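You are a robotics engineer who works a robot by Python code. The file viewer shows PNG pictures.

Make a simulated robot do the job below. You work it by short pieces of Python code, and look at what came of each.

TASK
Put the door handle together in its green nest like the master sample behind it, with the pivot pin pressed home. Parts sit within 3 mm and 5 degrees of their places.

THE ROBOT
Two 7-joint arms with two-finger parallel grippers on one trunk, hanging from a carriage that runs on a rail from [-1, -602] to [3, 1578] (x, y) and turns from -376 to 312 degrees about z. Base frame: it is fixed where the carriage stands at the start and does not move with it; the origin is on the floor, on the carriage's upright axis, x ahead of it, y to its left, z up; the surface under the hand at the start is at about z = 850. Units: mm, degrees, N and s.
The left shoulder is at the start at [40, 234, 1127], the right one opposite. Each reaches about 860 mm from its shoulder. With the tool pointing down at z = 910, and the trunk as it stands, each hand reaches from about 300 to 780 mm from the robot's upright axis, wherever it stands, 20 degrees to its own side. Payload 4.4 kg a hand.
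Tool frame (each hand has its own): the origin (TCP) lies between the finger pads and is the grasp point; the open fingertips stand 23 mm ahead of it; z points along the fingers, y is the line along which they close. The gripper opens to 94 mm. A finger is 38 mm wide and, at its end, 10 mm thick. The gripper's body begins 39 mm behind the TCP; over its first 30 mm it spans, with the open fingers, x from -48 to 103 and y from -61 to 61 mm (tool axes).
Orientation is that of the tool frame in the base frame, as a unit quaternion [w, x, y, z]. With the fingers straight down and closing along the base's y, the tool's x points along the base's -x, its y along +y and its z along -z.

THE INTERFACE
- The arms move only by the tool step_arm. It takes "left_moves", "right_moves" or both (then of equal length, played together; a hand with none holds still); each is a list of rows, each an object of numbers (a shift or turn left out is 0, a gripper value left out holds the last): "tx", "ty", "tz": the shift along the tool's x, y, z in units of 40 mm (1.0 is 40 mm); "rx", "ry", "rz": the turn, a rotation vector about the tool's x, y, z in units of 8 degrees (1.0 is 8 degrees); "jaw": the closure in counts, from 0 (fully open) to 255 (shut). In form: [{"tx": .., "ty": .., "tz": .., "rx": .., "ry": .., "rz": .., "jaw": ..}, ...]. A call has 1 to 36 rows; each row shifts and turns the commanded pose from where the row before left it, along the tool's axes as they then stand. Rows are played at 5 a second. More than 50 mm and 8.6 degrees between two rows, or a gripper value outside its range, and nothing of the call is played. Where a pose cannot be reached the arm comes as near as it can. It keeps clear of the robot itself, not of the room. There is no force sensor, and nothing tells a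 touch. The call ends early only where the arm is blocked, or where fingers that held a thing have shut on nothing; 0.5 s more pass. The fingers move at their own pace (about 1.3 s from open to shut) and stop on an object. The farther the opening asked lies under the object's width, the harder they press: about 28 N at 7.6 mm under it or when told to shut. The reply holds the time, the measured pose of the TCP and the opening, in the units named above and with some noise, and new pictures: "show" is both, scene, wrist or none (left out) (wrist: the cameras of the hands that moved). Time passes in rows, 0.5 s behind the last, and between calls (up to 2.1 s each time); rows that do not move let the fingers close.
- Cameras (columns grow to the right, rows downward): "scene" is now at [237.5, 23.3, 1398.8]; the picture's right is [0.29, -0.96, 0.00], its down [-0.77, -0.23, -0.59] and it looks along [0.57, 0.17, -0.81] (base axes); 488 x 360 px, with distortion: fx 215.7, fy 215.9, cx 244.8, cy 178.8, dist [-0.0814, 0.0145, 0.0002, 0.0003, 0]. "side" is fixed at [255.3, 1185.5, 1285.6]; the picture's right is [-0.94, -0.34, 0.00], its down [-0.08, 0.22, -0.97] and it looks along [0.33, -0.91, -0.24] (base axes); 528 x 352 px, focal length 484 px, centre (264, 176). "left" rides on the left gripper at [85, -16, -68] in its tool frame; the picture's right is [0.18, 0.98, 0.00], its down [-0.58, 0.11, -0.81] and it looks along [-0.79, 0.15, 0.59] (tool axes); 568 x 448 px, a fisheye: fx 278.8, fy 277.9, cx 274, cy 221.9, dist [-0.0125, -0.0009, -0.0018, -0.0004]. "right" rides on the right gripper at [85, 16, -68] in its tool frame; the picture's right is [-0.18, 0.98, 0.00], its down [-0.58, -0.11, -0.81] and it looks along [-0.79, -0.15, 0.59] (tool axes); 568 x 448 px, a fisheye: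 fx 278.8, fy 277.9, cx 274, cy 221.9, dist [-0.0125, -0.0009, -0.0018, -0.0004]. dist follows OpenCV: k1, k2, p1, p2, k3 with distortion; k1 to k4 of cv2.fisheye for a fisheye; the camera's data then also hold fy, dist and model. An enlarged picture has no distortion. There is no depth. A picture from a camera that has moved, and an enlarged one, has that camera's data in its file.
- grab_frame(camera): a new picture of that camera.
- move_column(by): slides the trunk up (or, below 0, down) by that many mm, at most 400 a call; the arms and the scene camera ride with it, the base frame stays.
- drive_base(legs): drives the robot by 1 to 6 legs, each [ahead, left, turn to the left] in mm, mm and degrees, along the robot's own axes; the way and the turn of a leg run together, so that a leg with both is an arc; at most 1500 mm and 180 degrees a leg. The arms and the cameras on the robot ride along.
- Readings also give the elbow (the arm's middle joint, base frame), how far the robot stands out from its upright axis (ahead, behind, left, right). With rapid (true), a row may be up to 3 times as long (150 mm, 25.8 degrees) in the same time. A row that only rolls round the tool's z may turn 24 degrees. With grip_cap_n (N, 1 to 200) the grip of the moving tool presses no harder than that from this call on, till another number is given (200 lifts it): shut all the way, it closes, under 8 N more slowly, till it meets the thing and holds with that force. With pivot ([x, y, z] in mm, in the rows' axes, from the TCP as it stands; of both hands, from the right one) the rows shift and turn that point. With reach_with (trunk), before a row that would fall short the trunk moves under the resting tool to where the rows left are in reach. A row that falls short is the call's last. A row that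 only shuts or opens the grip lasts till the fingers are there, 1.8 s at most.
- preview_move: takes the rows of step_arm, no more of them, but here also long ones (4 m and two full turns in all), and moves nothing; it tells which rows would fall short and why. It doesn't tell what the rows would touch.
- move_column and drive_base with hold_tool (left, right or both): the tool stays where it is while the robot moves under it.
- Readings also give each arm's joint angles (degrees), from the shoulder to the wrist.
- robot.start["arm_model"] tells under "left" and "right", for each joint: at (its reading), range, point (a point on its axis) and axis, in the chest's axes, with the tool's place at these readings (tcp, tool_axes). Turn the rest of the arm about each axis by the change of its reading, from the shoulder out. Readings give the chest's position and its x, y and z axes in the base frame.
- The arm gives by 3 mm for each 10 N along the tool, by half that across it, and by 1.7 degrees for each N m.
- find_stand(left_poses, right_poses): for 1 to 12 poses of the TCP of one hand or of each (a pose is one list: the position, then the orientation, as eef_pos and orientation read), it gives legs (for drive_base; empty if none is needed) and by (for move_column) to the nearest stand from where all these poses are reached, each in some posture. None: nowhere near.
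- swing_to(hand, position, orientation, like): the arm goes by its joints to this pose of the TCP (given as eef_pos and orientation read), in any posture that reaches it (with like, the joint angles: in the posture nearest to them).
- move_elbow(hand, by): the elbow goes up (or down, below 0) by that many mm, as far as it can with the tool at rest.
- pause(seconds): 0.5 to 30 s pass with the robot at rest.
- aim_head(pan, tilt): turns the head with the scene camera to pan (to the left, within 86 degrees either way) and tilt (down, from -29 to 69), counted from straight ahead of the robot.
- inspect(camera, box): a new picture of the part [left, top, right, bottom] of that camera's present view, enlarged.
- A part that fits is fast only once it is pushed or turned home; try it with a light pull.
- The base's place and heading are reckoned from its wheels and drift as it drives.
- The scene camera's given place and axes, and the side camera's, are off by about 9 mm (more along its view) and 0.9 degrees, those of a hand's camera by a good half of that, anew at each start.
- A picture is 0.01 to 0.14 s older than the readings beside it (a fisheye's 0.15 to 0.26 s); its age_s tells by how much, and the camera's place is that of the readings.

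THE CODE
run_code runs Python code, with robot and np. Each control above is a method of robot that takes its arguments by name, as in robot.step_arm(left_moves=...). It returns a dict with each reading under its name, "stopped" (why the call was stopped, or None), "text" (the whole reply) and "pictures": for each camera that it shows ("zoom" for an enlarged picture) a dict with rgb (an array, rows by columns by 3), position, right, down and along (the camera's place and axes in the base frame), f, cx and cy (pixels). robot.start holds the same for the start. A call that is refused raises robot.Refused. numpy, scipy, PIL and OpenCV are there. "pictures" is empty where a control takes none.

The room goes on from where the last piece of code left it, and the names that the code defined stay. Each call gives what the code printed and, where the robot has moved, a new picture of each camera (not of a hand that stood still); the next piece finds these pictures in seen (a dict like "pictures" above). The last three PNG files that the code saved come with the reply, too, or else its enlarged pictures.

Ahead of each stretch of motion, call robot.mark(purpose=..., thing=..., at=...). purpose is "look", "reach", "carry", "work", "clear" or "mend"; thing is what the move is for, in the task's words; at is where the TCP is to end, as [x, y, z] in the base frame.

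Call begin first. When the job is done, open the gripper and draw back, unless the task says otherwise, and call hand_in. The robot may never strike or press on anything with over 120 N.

Request:
begin()

```text
The code runs in /workdir/runs/start0.
time_s: 0.0
left_eef_pos: [557.0, 318.8, 1103.5]
left_orientation: [-0.001, -0.001, 1.0, 0.0]
left_finger_gap: 94.0
left_joint angles: [94.3, 49.1, -73.8, 89.7, 92.9, -109.4, 41.5]
left_elbow: [309.0, 494.9, 1155.5]
right_eef_pos: [580.7, -123.0, 1094.9]
right_orientation: [0.0, -0.001, 1.0, 0.0]
right_finger_gap: 94.1
right_joint angles: [100.6, 26.7, -85.4, 82.7, -81.6, 100.5, -122.8]
right_elbow: [380.9, -373.9, 1194.3]
trunk travel left (down, up): [-264.0, 506.0]
robot x, y, heading: [3.0, -1.7, -0.2]
stands out: [634.0, 94.0, 576.0, 447.0]
chest position: [0.3, -0.4, 1126.5]
chest axes: [[1.0, 0.0, 0.0], [0.0, 1.0, 0.0], [0.0, 0.0, 1.0]]
head pan, tilt: [16.8, 53.8]
at 0 s; pictures: scene, right, left, side
```

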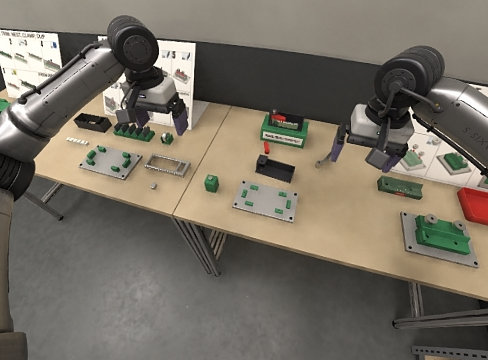

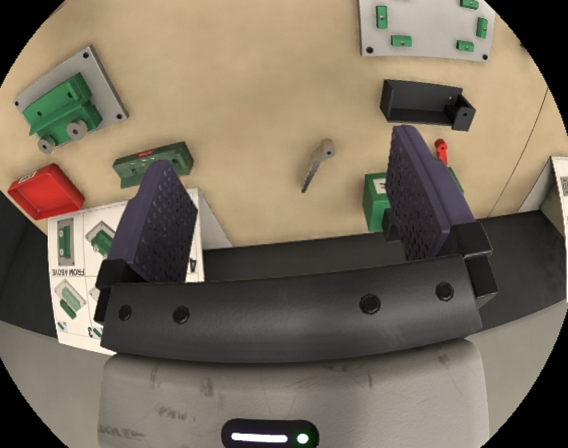

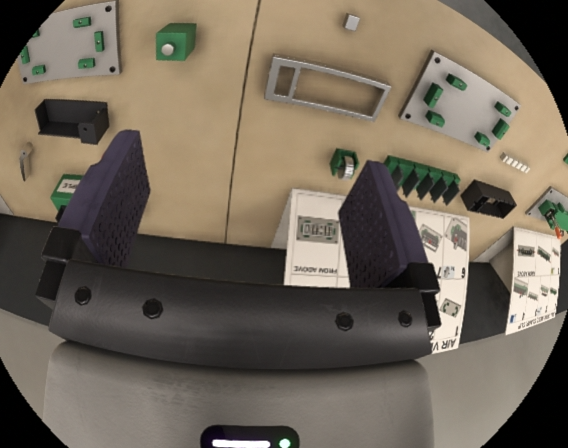

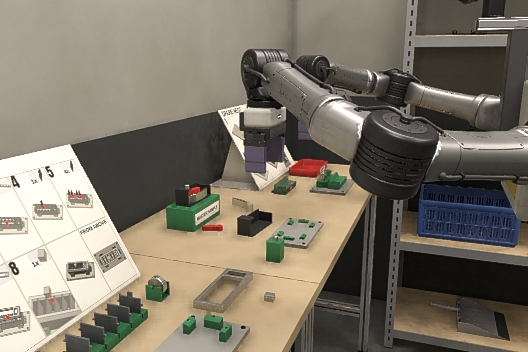

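```python
from PIL import Image
import cv2
def save(p,name,scale=1):
    im=Image.fromarray(np.array(p['rgb']).astype(np.uint8))
    if scale!=1: im=im.resize((int(im.width*scale),int(im.height*scale)),Image.LANCZOS)
    im.save(name)
def info(p): return {k:(np.round(v,4).tolist() if isinstance(v,(list,np.ndarray)) else v) for k,v in p.items() if k!='rgb'}
print(robot.start.keys())
for k,p in robot.start['pictures'].items(): print(k,info(p))
print(robot.start['arm_model'])
z1=robot.inspect(camera='scene',box=[195,100,345,230])['pictures']['zoom'];save(z1,'z1.png');print(info(z1),z1['rgb'].shape)
z2=robot.inspect(camera='scene',box=[250,100,320,160])['pictures']['zoom'];save(z2,'z2.png')
z3=robot.inspect(camera='side',box=[155,170,335,270])['pictures']['zoom'];save(z3,'z3.png')
```

```text
dict_keys(['stopped', 'text', 'time_s', 'left_eef_pos', 'left_orientation', 'left_finger_gap', 'left_joint angles', 'left_elbow', 'right_eef_pos', 'right_orientation', 'right_finger_gap', 'right_joint angles', 'right_elbow', 'trunk travel left (down, up)', 'robot x, y, heading', 'stands out', 'chest position', 'chest axes', 'head pan, tilt', 'pictures', 'arm_model'])
scene {'position': [237.5, 23.3, 1398.8], 'right': [0.2883, -0.9575, 0.0], 'down': [-0.7724, -0.2326, -0.591], 'along': [0.5659, 0.1704, -0.8067], 'f': 215.7, 'cx': 244.8, 'cy': 178.8, 'fy': 215.9, 'dist': [-0.0814, 0.0145, 0.0002, 0.0003, 0.0], 'model': 'radial', 'age_s': 0.046}
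right {'position': [495.2, -107.5, 1164.4], 'right': [0.1851, 0.9827, 0.0001], 'down': [0.58, -0.1094, 0.8072], 'along': [0.7933, -0.1494, -0.5902], 'f': 278.8, 'cx': 274.0, 'cy': 221.9, 'fy': 277.9, 'dist': [-0.0125, -0.0009, -0.0018, -0.0004], 'model': 'fisheye', 'age_s': 0.224}
left {'position': [471.3, 302.6, 1173.1], 'right': [-0.1875, 0.9823, -0.0007], 'down': [0.5799, 0.1112, 0.8071], 'along': [0.7928, 0.1509, -0.5904], 'f': 278.8, 'cx': 274.0, 'cy': 221.9, 'fy': 277.9, 'dist': [-0.0125, -0.0009, -0.0018, -0.0004], 'model': 'fisheye', 'age_s': 0.254}
side {'position': [255.3, 1185.5, 1285.6], 'right': [-0.9389, -0.3443, 0.0], 'down': [-0.0822, 0.2242, -0.9711], 'along': [0.3343, -0.9117, -0.2388], 'f': 483.6, 'cx': 264.0, 'cy': 176.0, 'age_s': 0.121}
{'left': {'at': [94.3, 49.13, -73.8, 89.65, 92.89, -109.43, 41.5], 'range': [[-66.0, 170.0], [-23.0, 147.0], [-147.0, 147.0], [2.0, 144.0], [-164.0, 164.0], [-115.0, 115.0], [-172.0, 172.0]], 'point': [[40.0, 161.4, 0.0], [40.0, 234.4, 0.0], [113.3, 319.3, 5.5], [306.3, 497.9, 28.8], [400.3, 456.7, 64.9], [556.8, 318.7, 138.6], [556.8, 318.6, 83.6]], 'axis': [[0.0, -1.0, 0.0], [-0.075, 0.0, 0.9972], [-0.6525, -0.7562, -0.0491], [0.2824, -0.1826, -0.9418], [-0.7072, 0.6237, -0.333], [-0.6616, -0.7498, 0.0005], [0.0001, 0.0006, 1.0]], 'slides': [False, False, False, False, False, False, False], 'tcp': [556.8, 318.6, -23.4], 'tool_axes': [[-1.0, -0.0013, 0.0001], [-0.0013, 1.0, -0.0006], [-0.0001, -0.0006, -1.0]]}, 'right': {'at': [100.63, 26.68, -85.35, 82.74, -81.64, 100.45, -122.79], 'range': [[-66.0, 170.0], [-23.0, 147.0], [-147.0, 147.0], [2.0, 144.0], [-164.0, 164.0], [-115.0, 115.0], [-172.0, 172.0]], 'point': [[40.0, -161.4, 0.0], [40.0, -234.3, 0.0], [138.7, -284.8, 18.5], [382.2, -374.7, 66.8], [463.2, -306.0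, 90.2], [581.1, -123.0, 130.4], [581.1, -123.0, 75.4]], 'axis': [[0.0, -1.0, 0.0], [0.1844, 0.0, -0.9828], [0.8782, -0.449, 0.1648], [-0.2196, -0.0724, 0.9729], [0.5325, 0.8267, 0.1817], [-0.8407, 0.5416, 0.0], [0.0001, 0.0002, -1.0]], 'slides': [False, False, False, False, False, False, False], 'tcp': [581.1, -123.0, -31.6], 'tool_axes': [[-1.0, 0.0, -0.0001], [0.0, 1.0, 0.0002], [0.0001, 0.0002, -1.0]]}}
{'position': [237.5, 23.3, 1398.8], 'right': [0.2883, -0.9575, 0.0], 'down': [-0.7724, -0.2326, -0.591], 'along': [0.5659, 0.1704, -0.8067], 'f': 581.9, 'cx': 173.1, 'cy': 218.5, 'age_s': 0.046} (360, 488, 3)
at 0 s; pictures: z1.png, z2.png, z3.png
```

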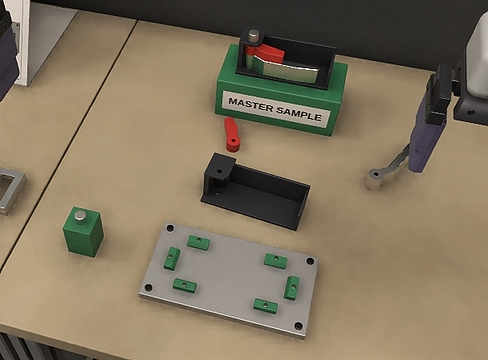

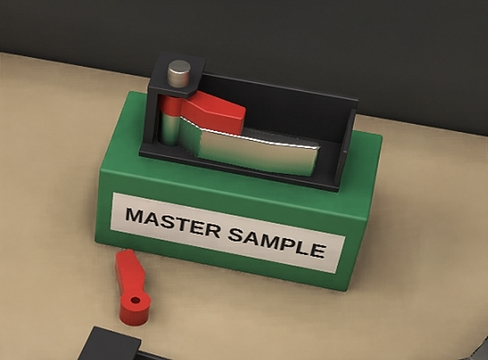

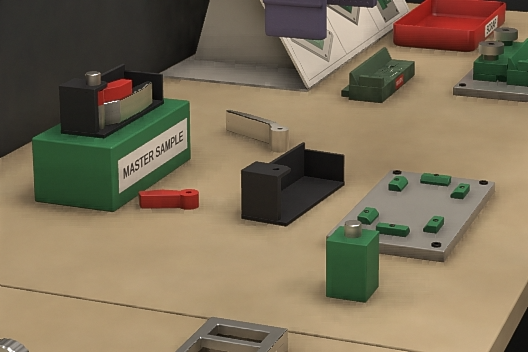

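```python
Z={}
def zoom(cam,box,name,scale=2):
    p=robot.inspect(camera=cam,box=box)['pictures']['zoom'];Z[name]=p;save(p,name+'.png',scale);print(name,info(p),p['rgb'].shape);return p
zoom('scene',[262,104,312,141],'ms_s')
zoom('side',[165,175,225,215],'ms_side')
zoom('scene',[250,148,304,188],'h_s')
```

```text
ms_s {'position': [237.5, 23.3, 1398.8], 'right': [0.2883, -0.9575, 0.0], 'down': [-0.7724, -0.2326, -0.591], 'along': [0.5659, 0.1704, -0.8067], 'f': 2028.3, 'cx': -159.1, 'cy': 715.6, 'age_s': 0.046} (360, 488, 3)
ms_side {'position': [255.3, 1185.5, 1285.6], 'right': [-0.9389, -0.3443, 0.0], 'down': [-0.0822, 0.2242, -0.9711], 'along': [0.3343, -0.9117, -0.2388], 'f': 4255.3, 'cx': 871.2, 'cy': 8.8, 'age_s': 0.121} (352, 528, 3)
h_s {'position': [237.5, 23.3, 1398.8], 'right': [0.2883, -0.9575, 0.0], 'down': [-0.7724, -0.2326, -0.591], 'along': [0.5659, 0.1704, -0.8067], 'f': 1926.9, 'cx': -45.8, 'cy': 277.0, 'age_s': 0.046} (360, 488, 3)
at 0 s; pictures: ms_s.png, ms_side.png, h_s.png
```

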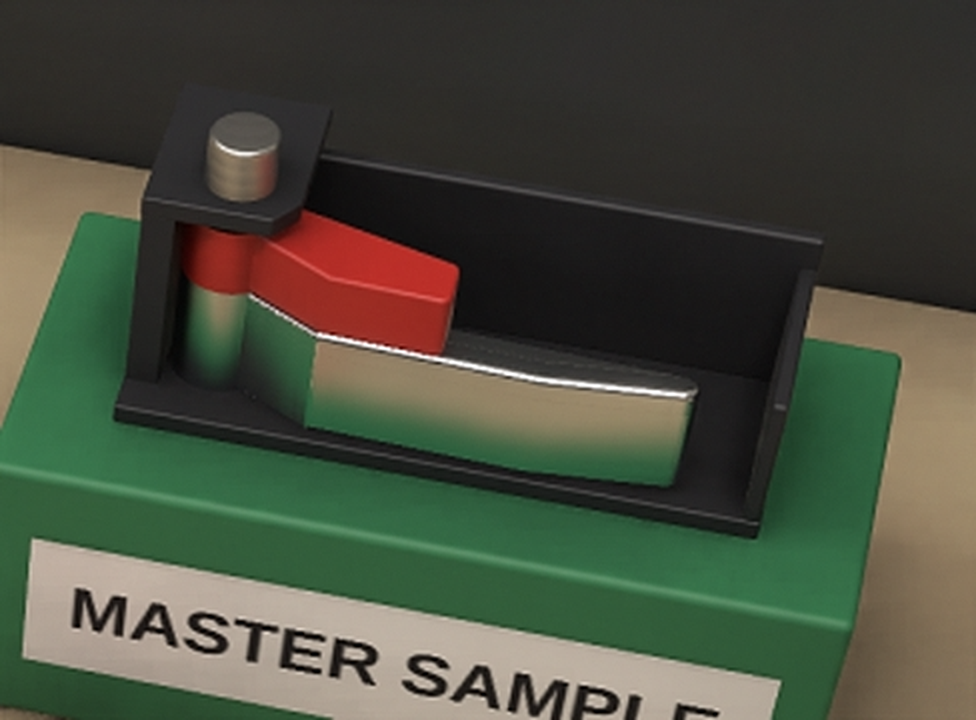

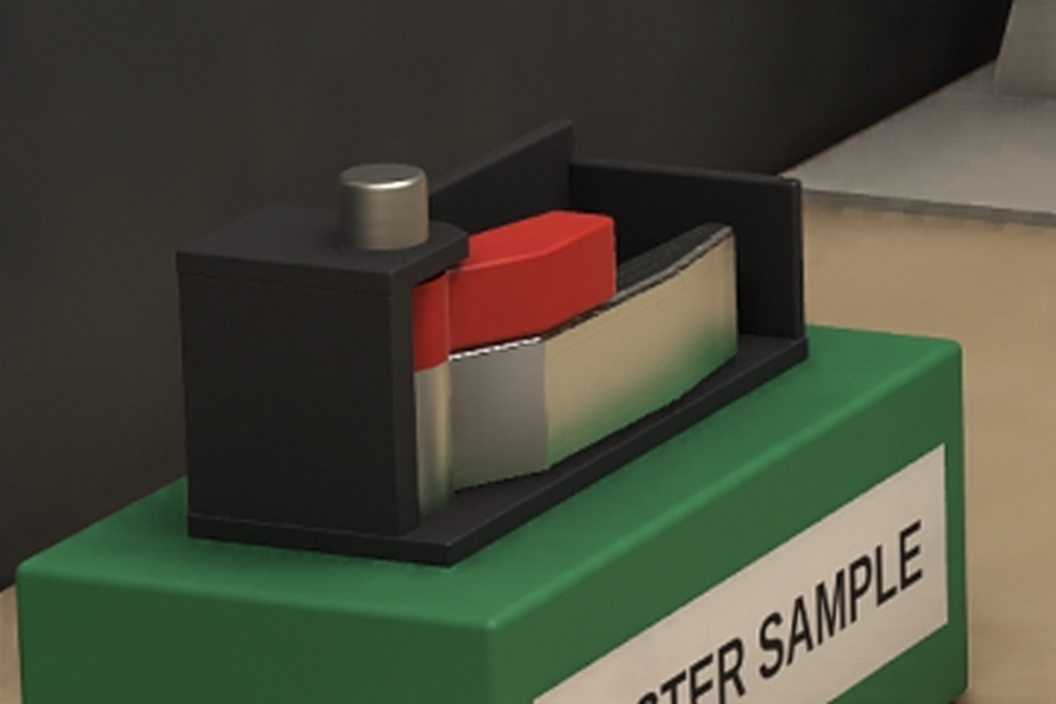

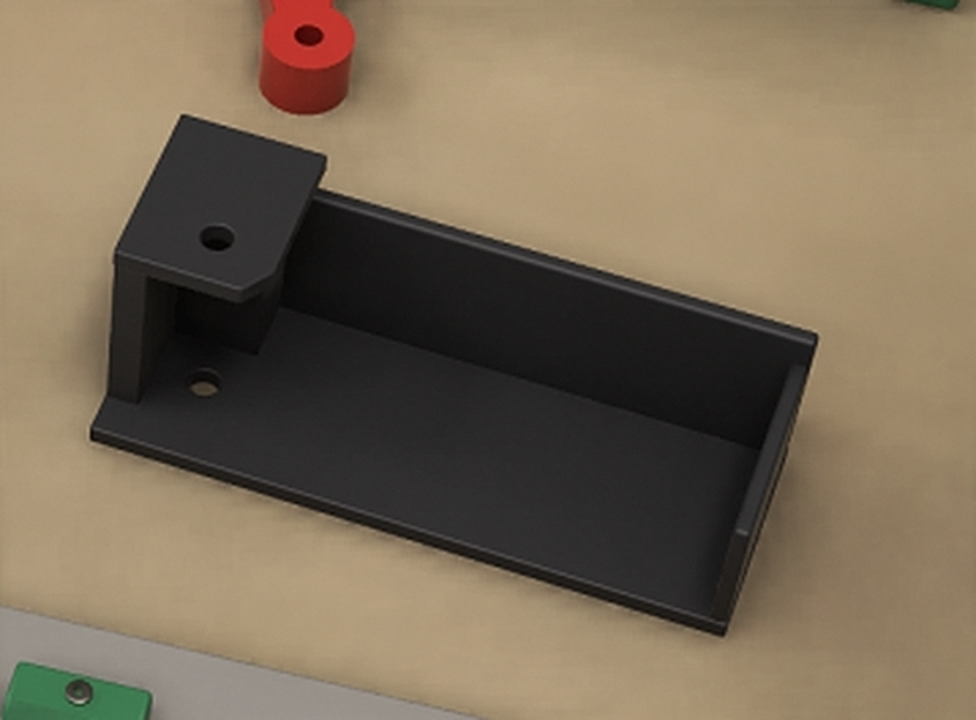

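```python
zoom('scene',[228,175,304,231],'n_s')
zoom('right',[370,65,490,175],'h_r')
zoom('right',[280,125,360,205],'l_r')
```

```text
n_s {'position': [237.5, 23.3, 1398.8], 'right': [0.2883, -0.9575, 0.0], 'down': [-0.7724, -0.2326, -0.591], 'along': [0.5659, 0.1704, -0.8067], 'f': 1371.5, 'cx': 107.5, 'cy': 24.4, 'age_s': 0.046} (360, 488, 3)
h_r {'position': [495.2, -107.5, 1164.4], 'right': [0.1851, 0.9827, 0.0001], 'down': [0.58, -0.1094, 0.8072], 'along': [0.7933, -0.1494, -0.5902], 'f': 689.6, 'cx': -250.5, 'cy': 643.2, 'age_s': 0.224} (568, 568, 3)
l_r {'position': [495.2, -107.5, 1164.4], 'right': [0.1851, 0.9827, 0.0001], 'down': [0.58, -0.1094, 0.8072], 'along': [0.7933, -0.1494, -0.5902], 'f': 1792.2, 'cx': -34.6, 'cy': 676.6, 'age_s': 0.224} (568, 568, 3)
at 0 s; pictures: n_s.png, h_r.png, l_r.png
```

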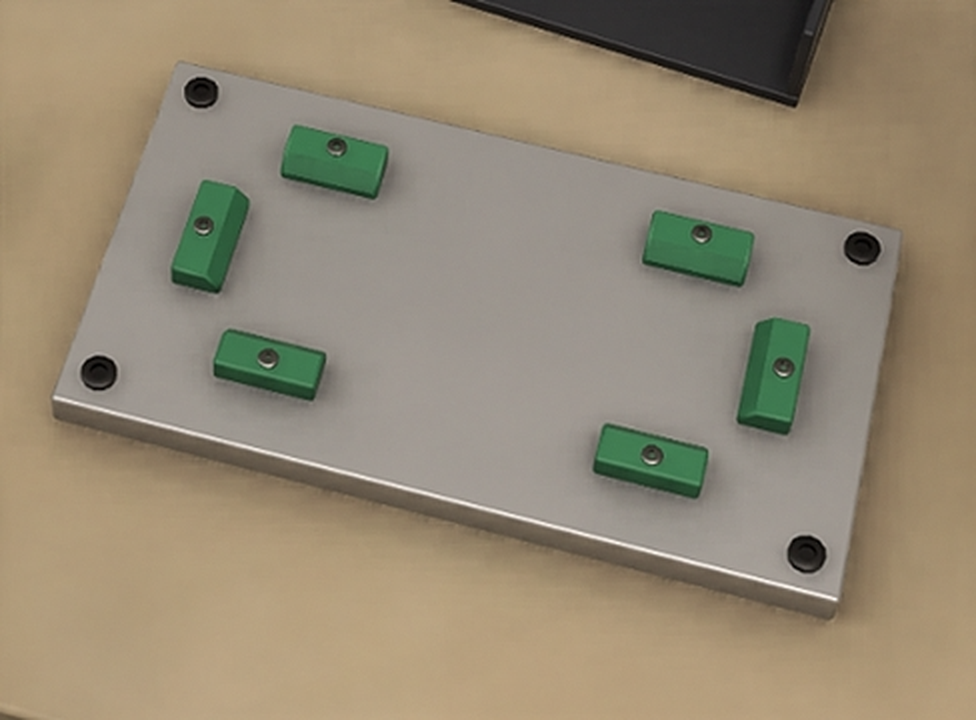

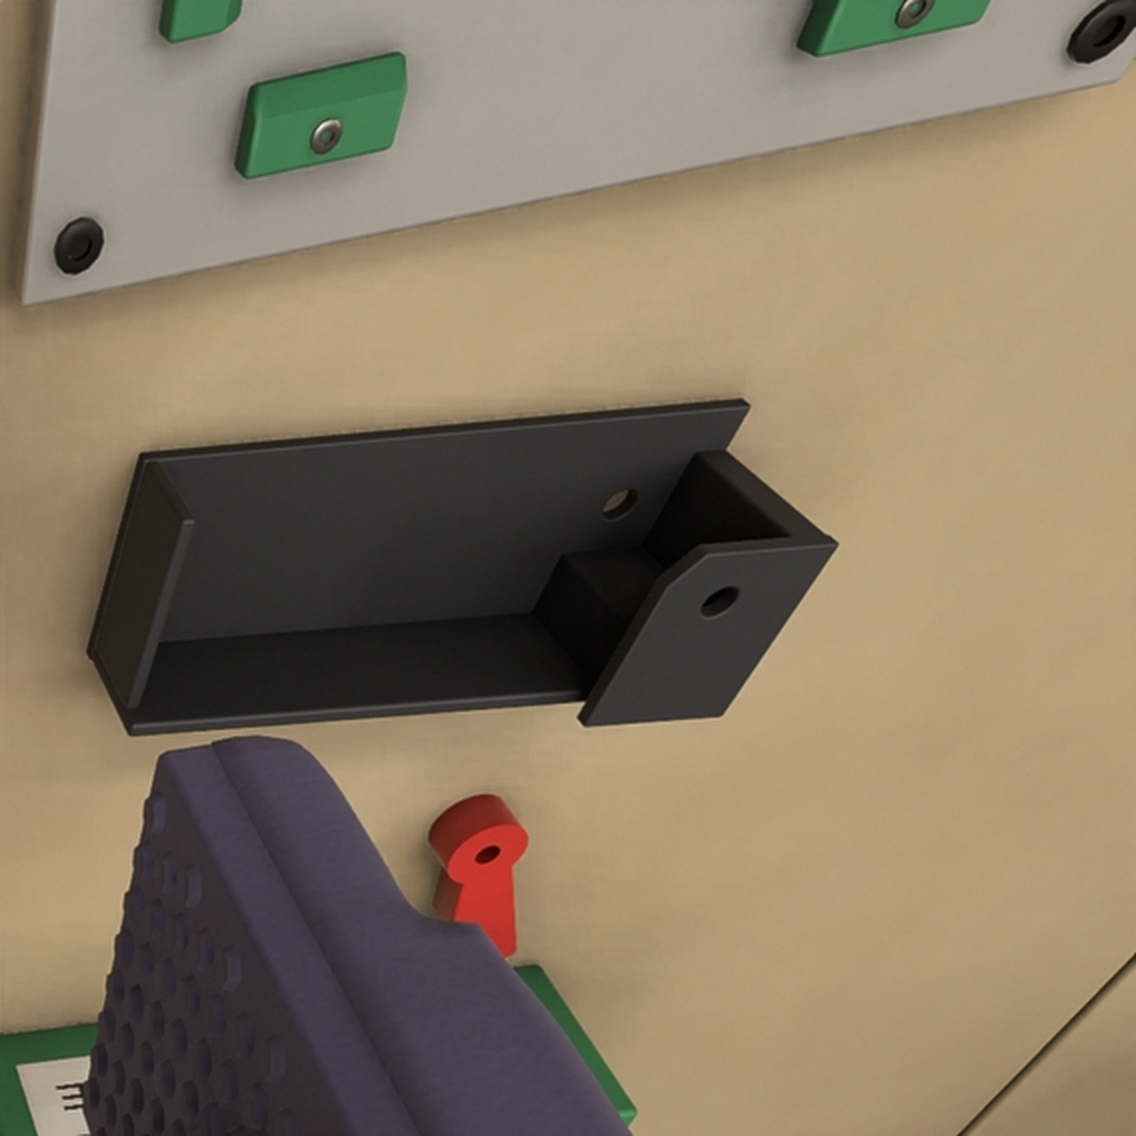

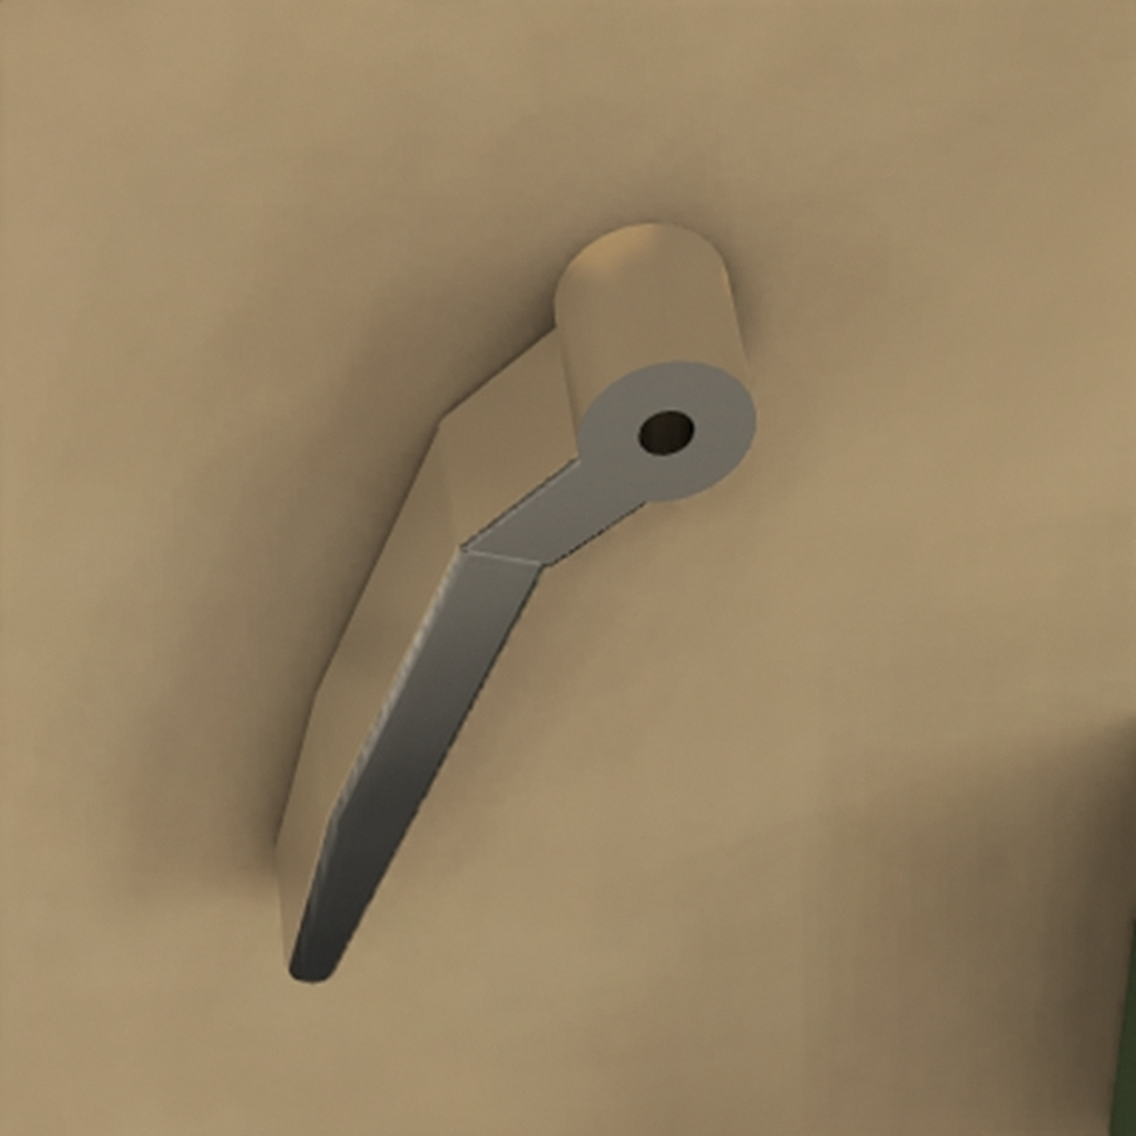

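```python
zoom('side',[195,190,285,250],'h_side')
zoom('side',[255,212,335,268],'n_side')
zoom('left',[10,0,210,190],'all_l')
```

```text
h_side {'position': [255.3, 1185.5, 1285.6], 'right': [-0.9389, -0.3443, 0.0], 'down': [-0.0822, 0.2242, -0.9711], 'along': [0.3343, -0.9117, -0.2388], 'f': 2836.9, 'cx': 404.8, 'cy': -82.1, 'age_s': 0.121} (352, 528, 3)
n_side {'position': [255.3, 1185.5, 1285.6], 'right': [-0.9389, -0.3443, 0.0], 'down': [-0.0822, 0.2242, -0.9711], 'along': [0.3343, -0.9117, -0.2388], 'f': 3039.5, 'cx': 69.1, 'cy': -226.3, 'age_s': 0.121} (352, 528, 3)
all_l {'position': [471.3, 302.6, 1173.1], 'right': [-0.1875, 0.9823, -0.0007], 'down': [0.5799, 0.1112, 0.8071], 'along': [0.7928, 0.1509, -0.5904], 'f': 280.2, 'cx': 600.8, 'cy': 600.8, 'age_s': 0.254} (568, 568, 3)
at 0 s; pictures: h_side.png, n_side.png, all_l.png
```

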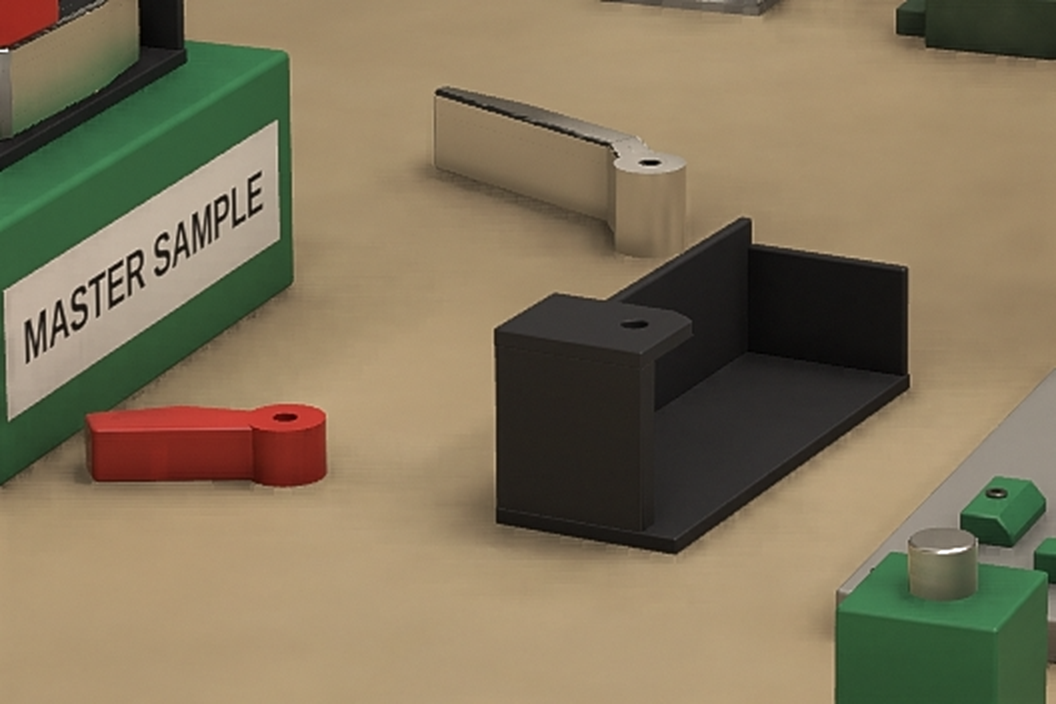

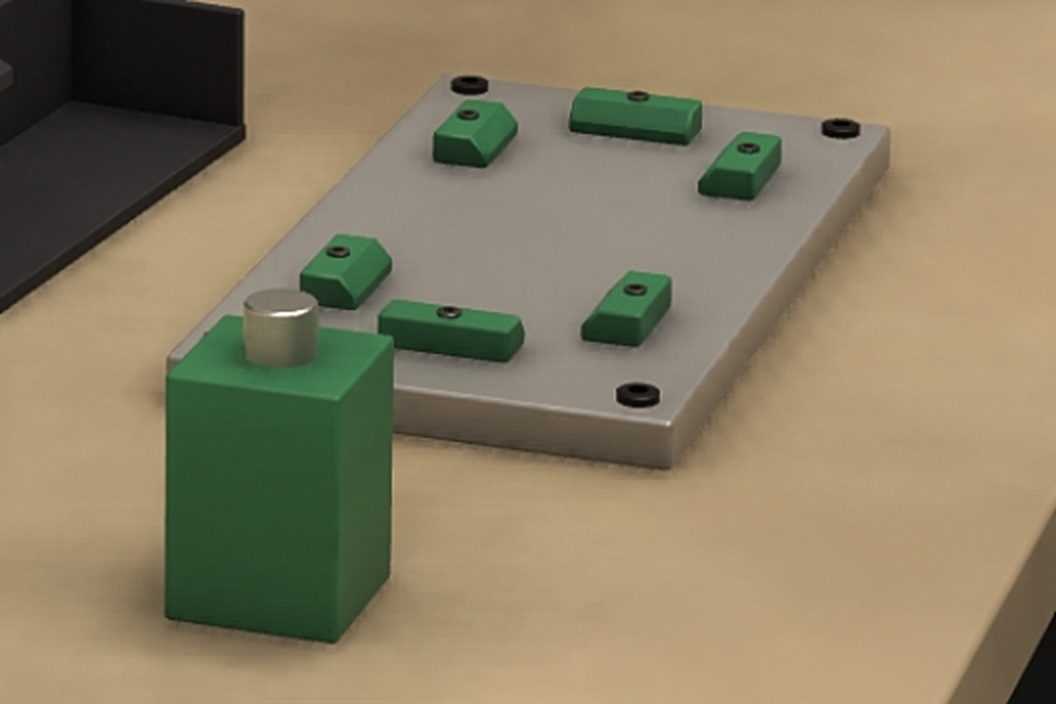

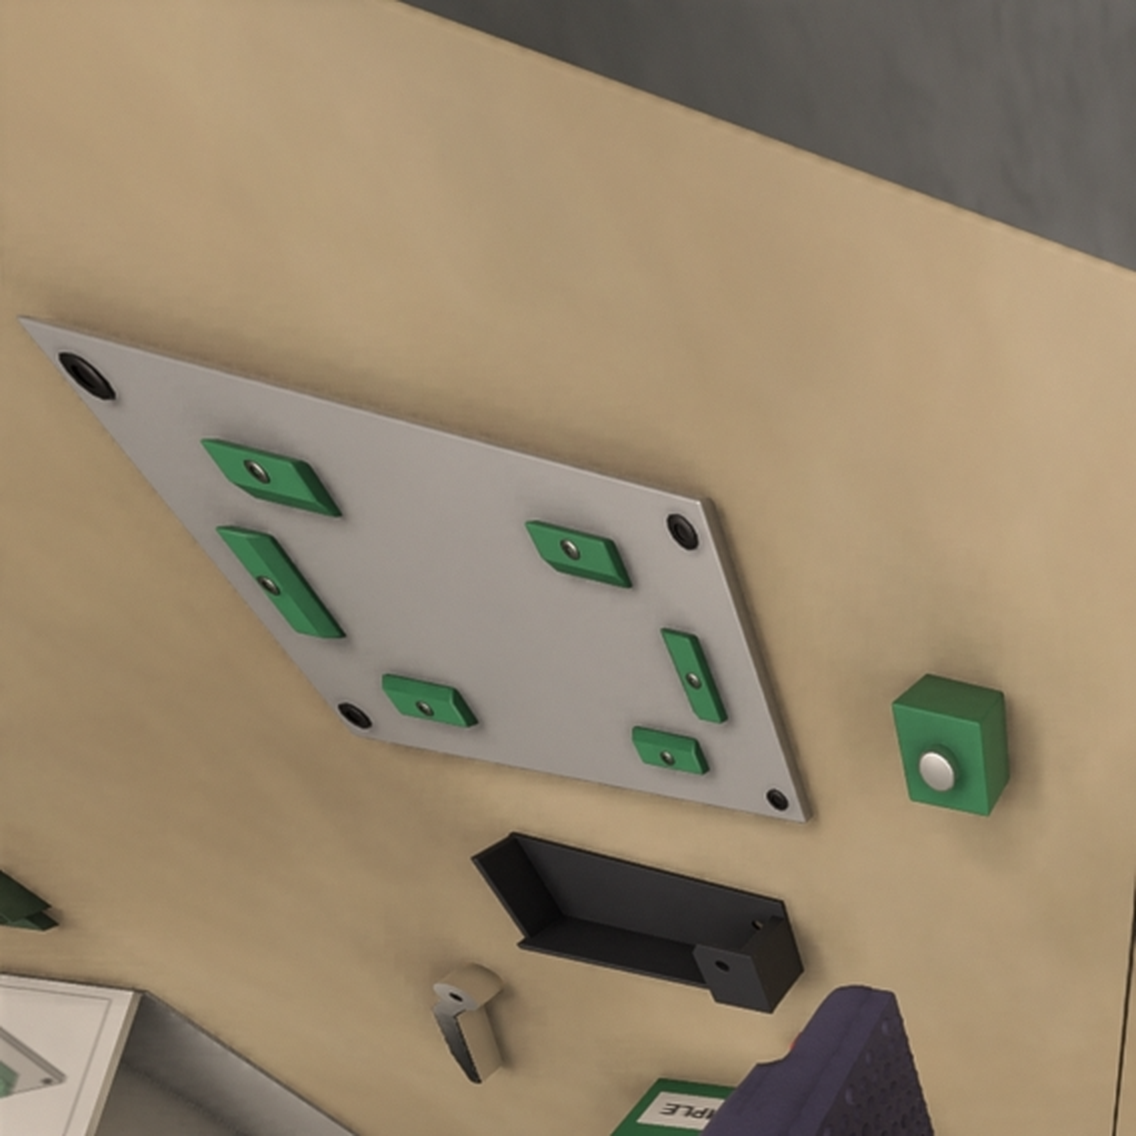

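```python
zoom('right',[355,0,500,70],'n_r')
zoom('scene',[255,136,281,158],'r_s')
zoom('scene',[308,146,342,174],'l_s')
```

```text
n_r {'position': [495.2, -107.5, 1164.4], 'right': [0.1851, 0.9827, 0.0001], 'down': [0.58, -0.1094, 0.8072], 'along': [0.7933, -0.1494, -0.5902], 'f': 314.2, 'cx': -106.1, 'cy': 673.7, 'age_s': 0.224} (568, 568, 3)
r_s {'position': [237.5, 23.3, 1398.8], 'right': [0.2883, -0.9575, 0.0], 'down': [-0.7724, -0.2326, -0.591], 'along': [0.5659, 0.1704, -0.8067], 'f': 3028.0, 'cx': -83.6, 'cy': 627.2, 'age_s': 0.046} (360, 488, 3)
l_s {'position': [237.5, 23.3, 1398.8], 'right': [0.2883, -0.9575, 0.0], 'down': [-0.7724, -0.2326, -0.591], 'along': [0.5659, 0.1704, -0.8067], 'f': 2717.5, 'cx': -780.7, 'cy': 420.6, 'age_s': 0.046} (360, 488, 3)
at 0 s; pictures: n_r.png, r_s.png, l_s.png
```

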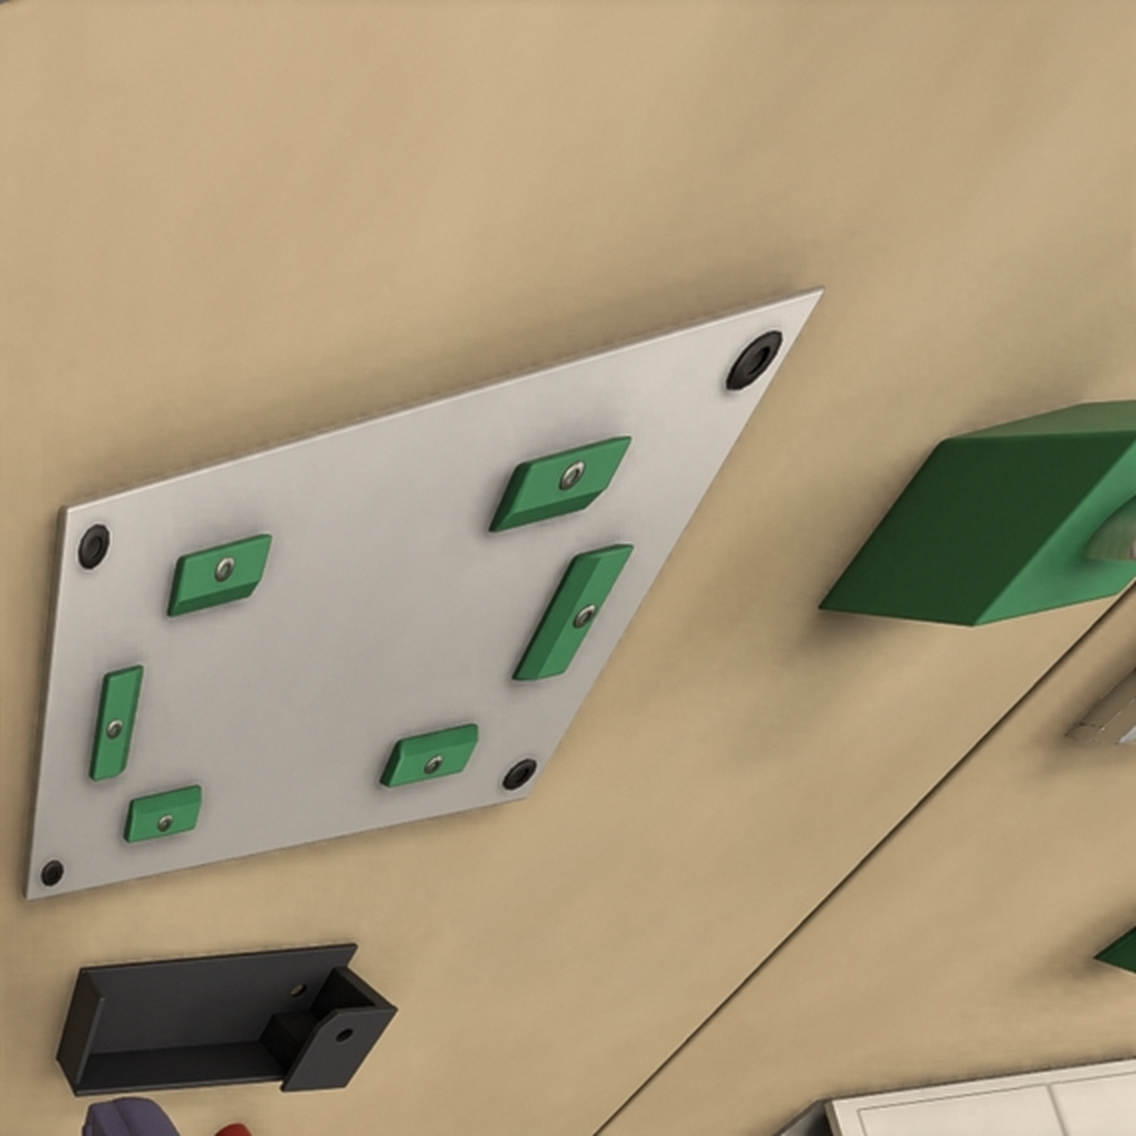

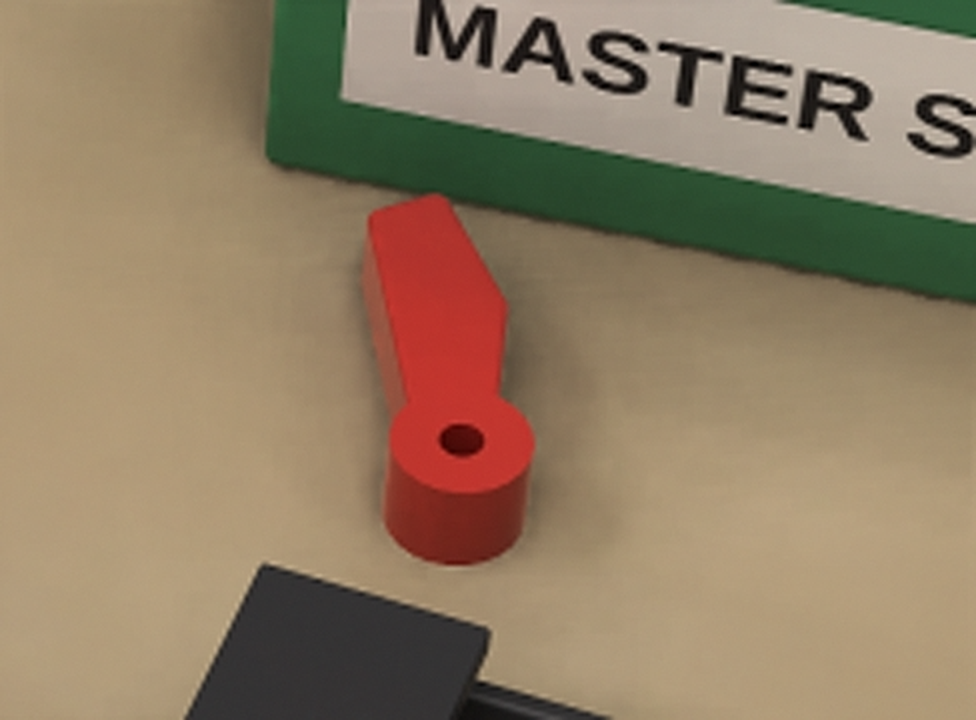

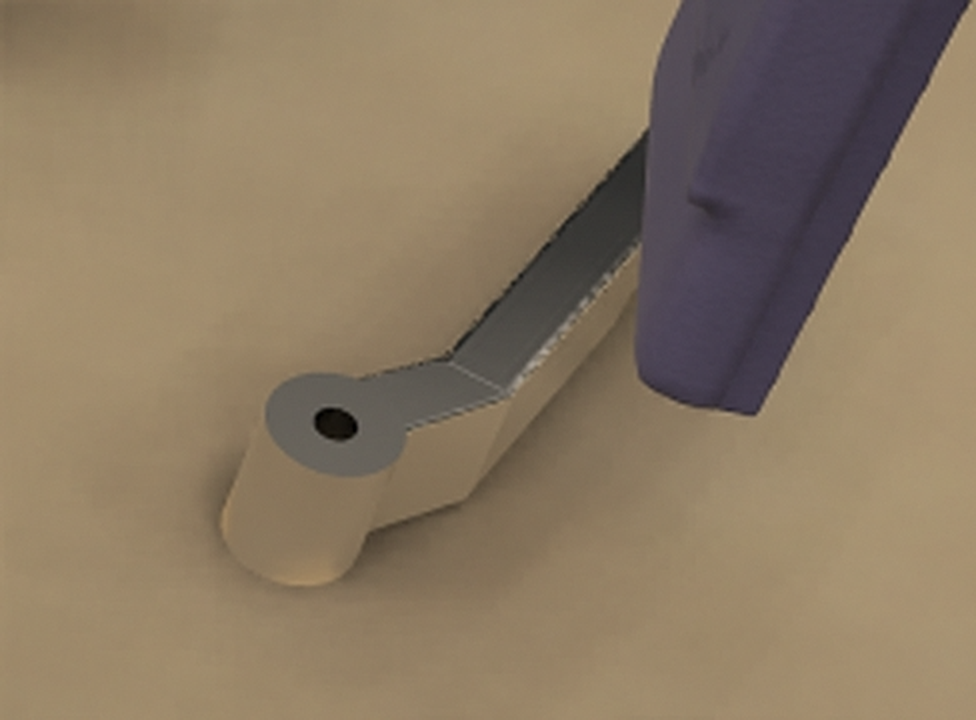

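```python
zoom('scene',[196,170,228,196],'p_s')
zoom('left',[145,12,205,72],'p_l')
zoom('left',[28,85,118,155],'h_l')
```

```text
p_s {'position': [237.5, 23.3, 1398.8], 'right': [0.2883, -0.9575, 0.0], 'down': [-0.7724, -0.2326, -0.591], 'along': [0.5659, 0.1704, -0.8067], 'f': 2964.4, 'cx': 696.5, 'cy': 121.8, 'age_s': 0.046} (360, 488, 3)
p_l {'position': [471.3, 302.6, 1173.1], 'right': [-0.1875, 0.9823, -0.0007], 'down': [0.5799, 0.1112, 0.8071], 'along': [0.7928, 0.1509, -0.5904], 'f': 1262.9, 'cx': 875.2, 'cy': 1346.7, 'age_s': 0.254} (568, 568, 3)
h_l {'position': [471.3, 302.6, 1173.1], 'right': [-0.1875, 0.9823, -0.0007], 'down': [0.5799, 0.1112, 0.8071], 'along': [0.7928, 0.1509, -0.5904], 'f': 708.4, 'cx': 1024.9, 'cy': 668.3, 'age_s': 0.254} (568, 568, 3)
at 0 s; pictures: p_s.png, p_l.png, h_l.png
```

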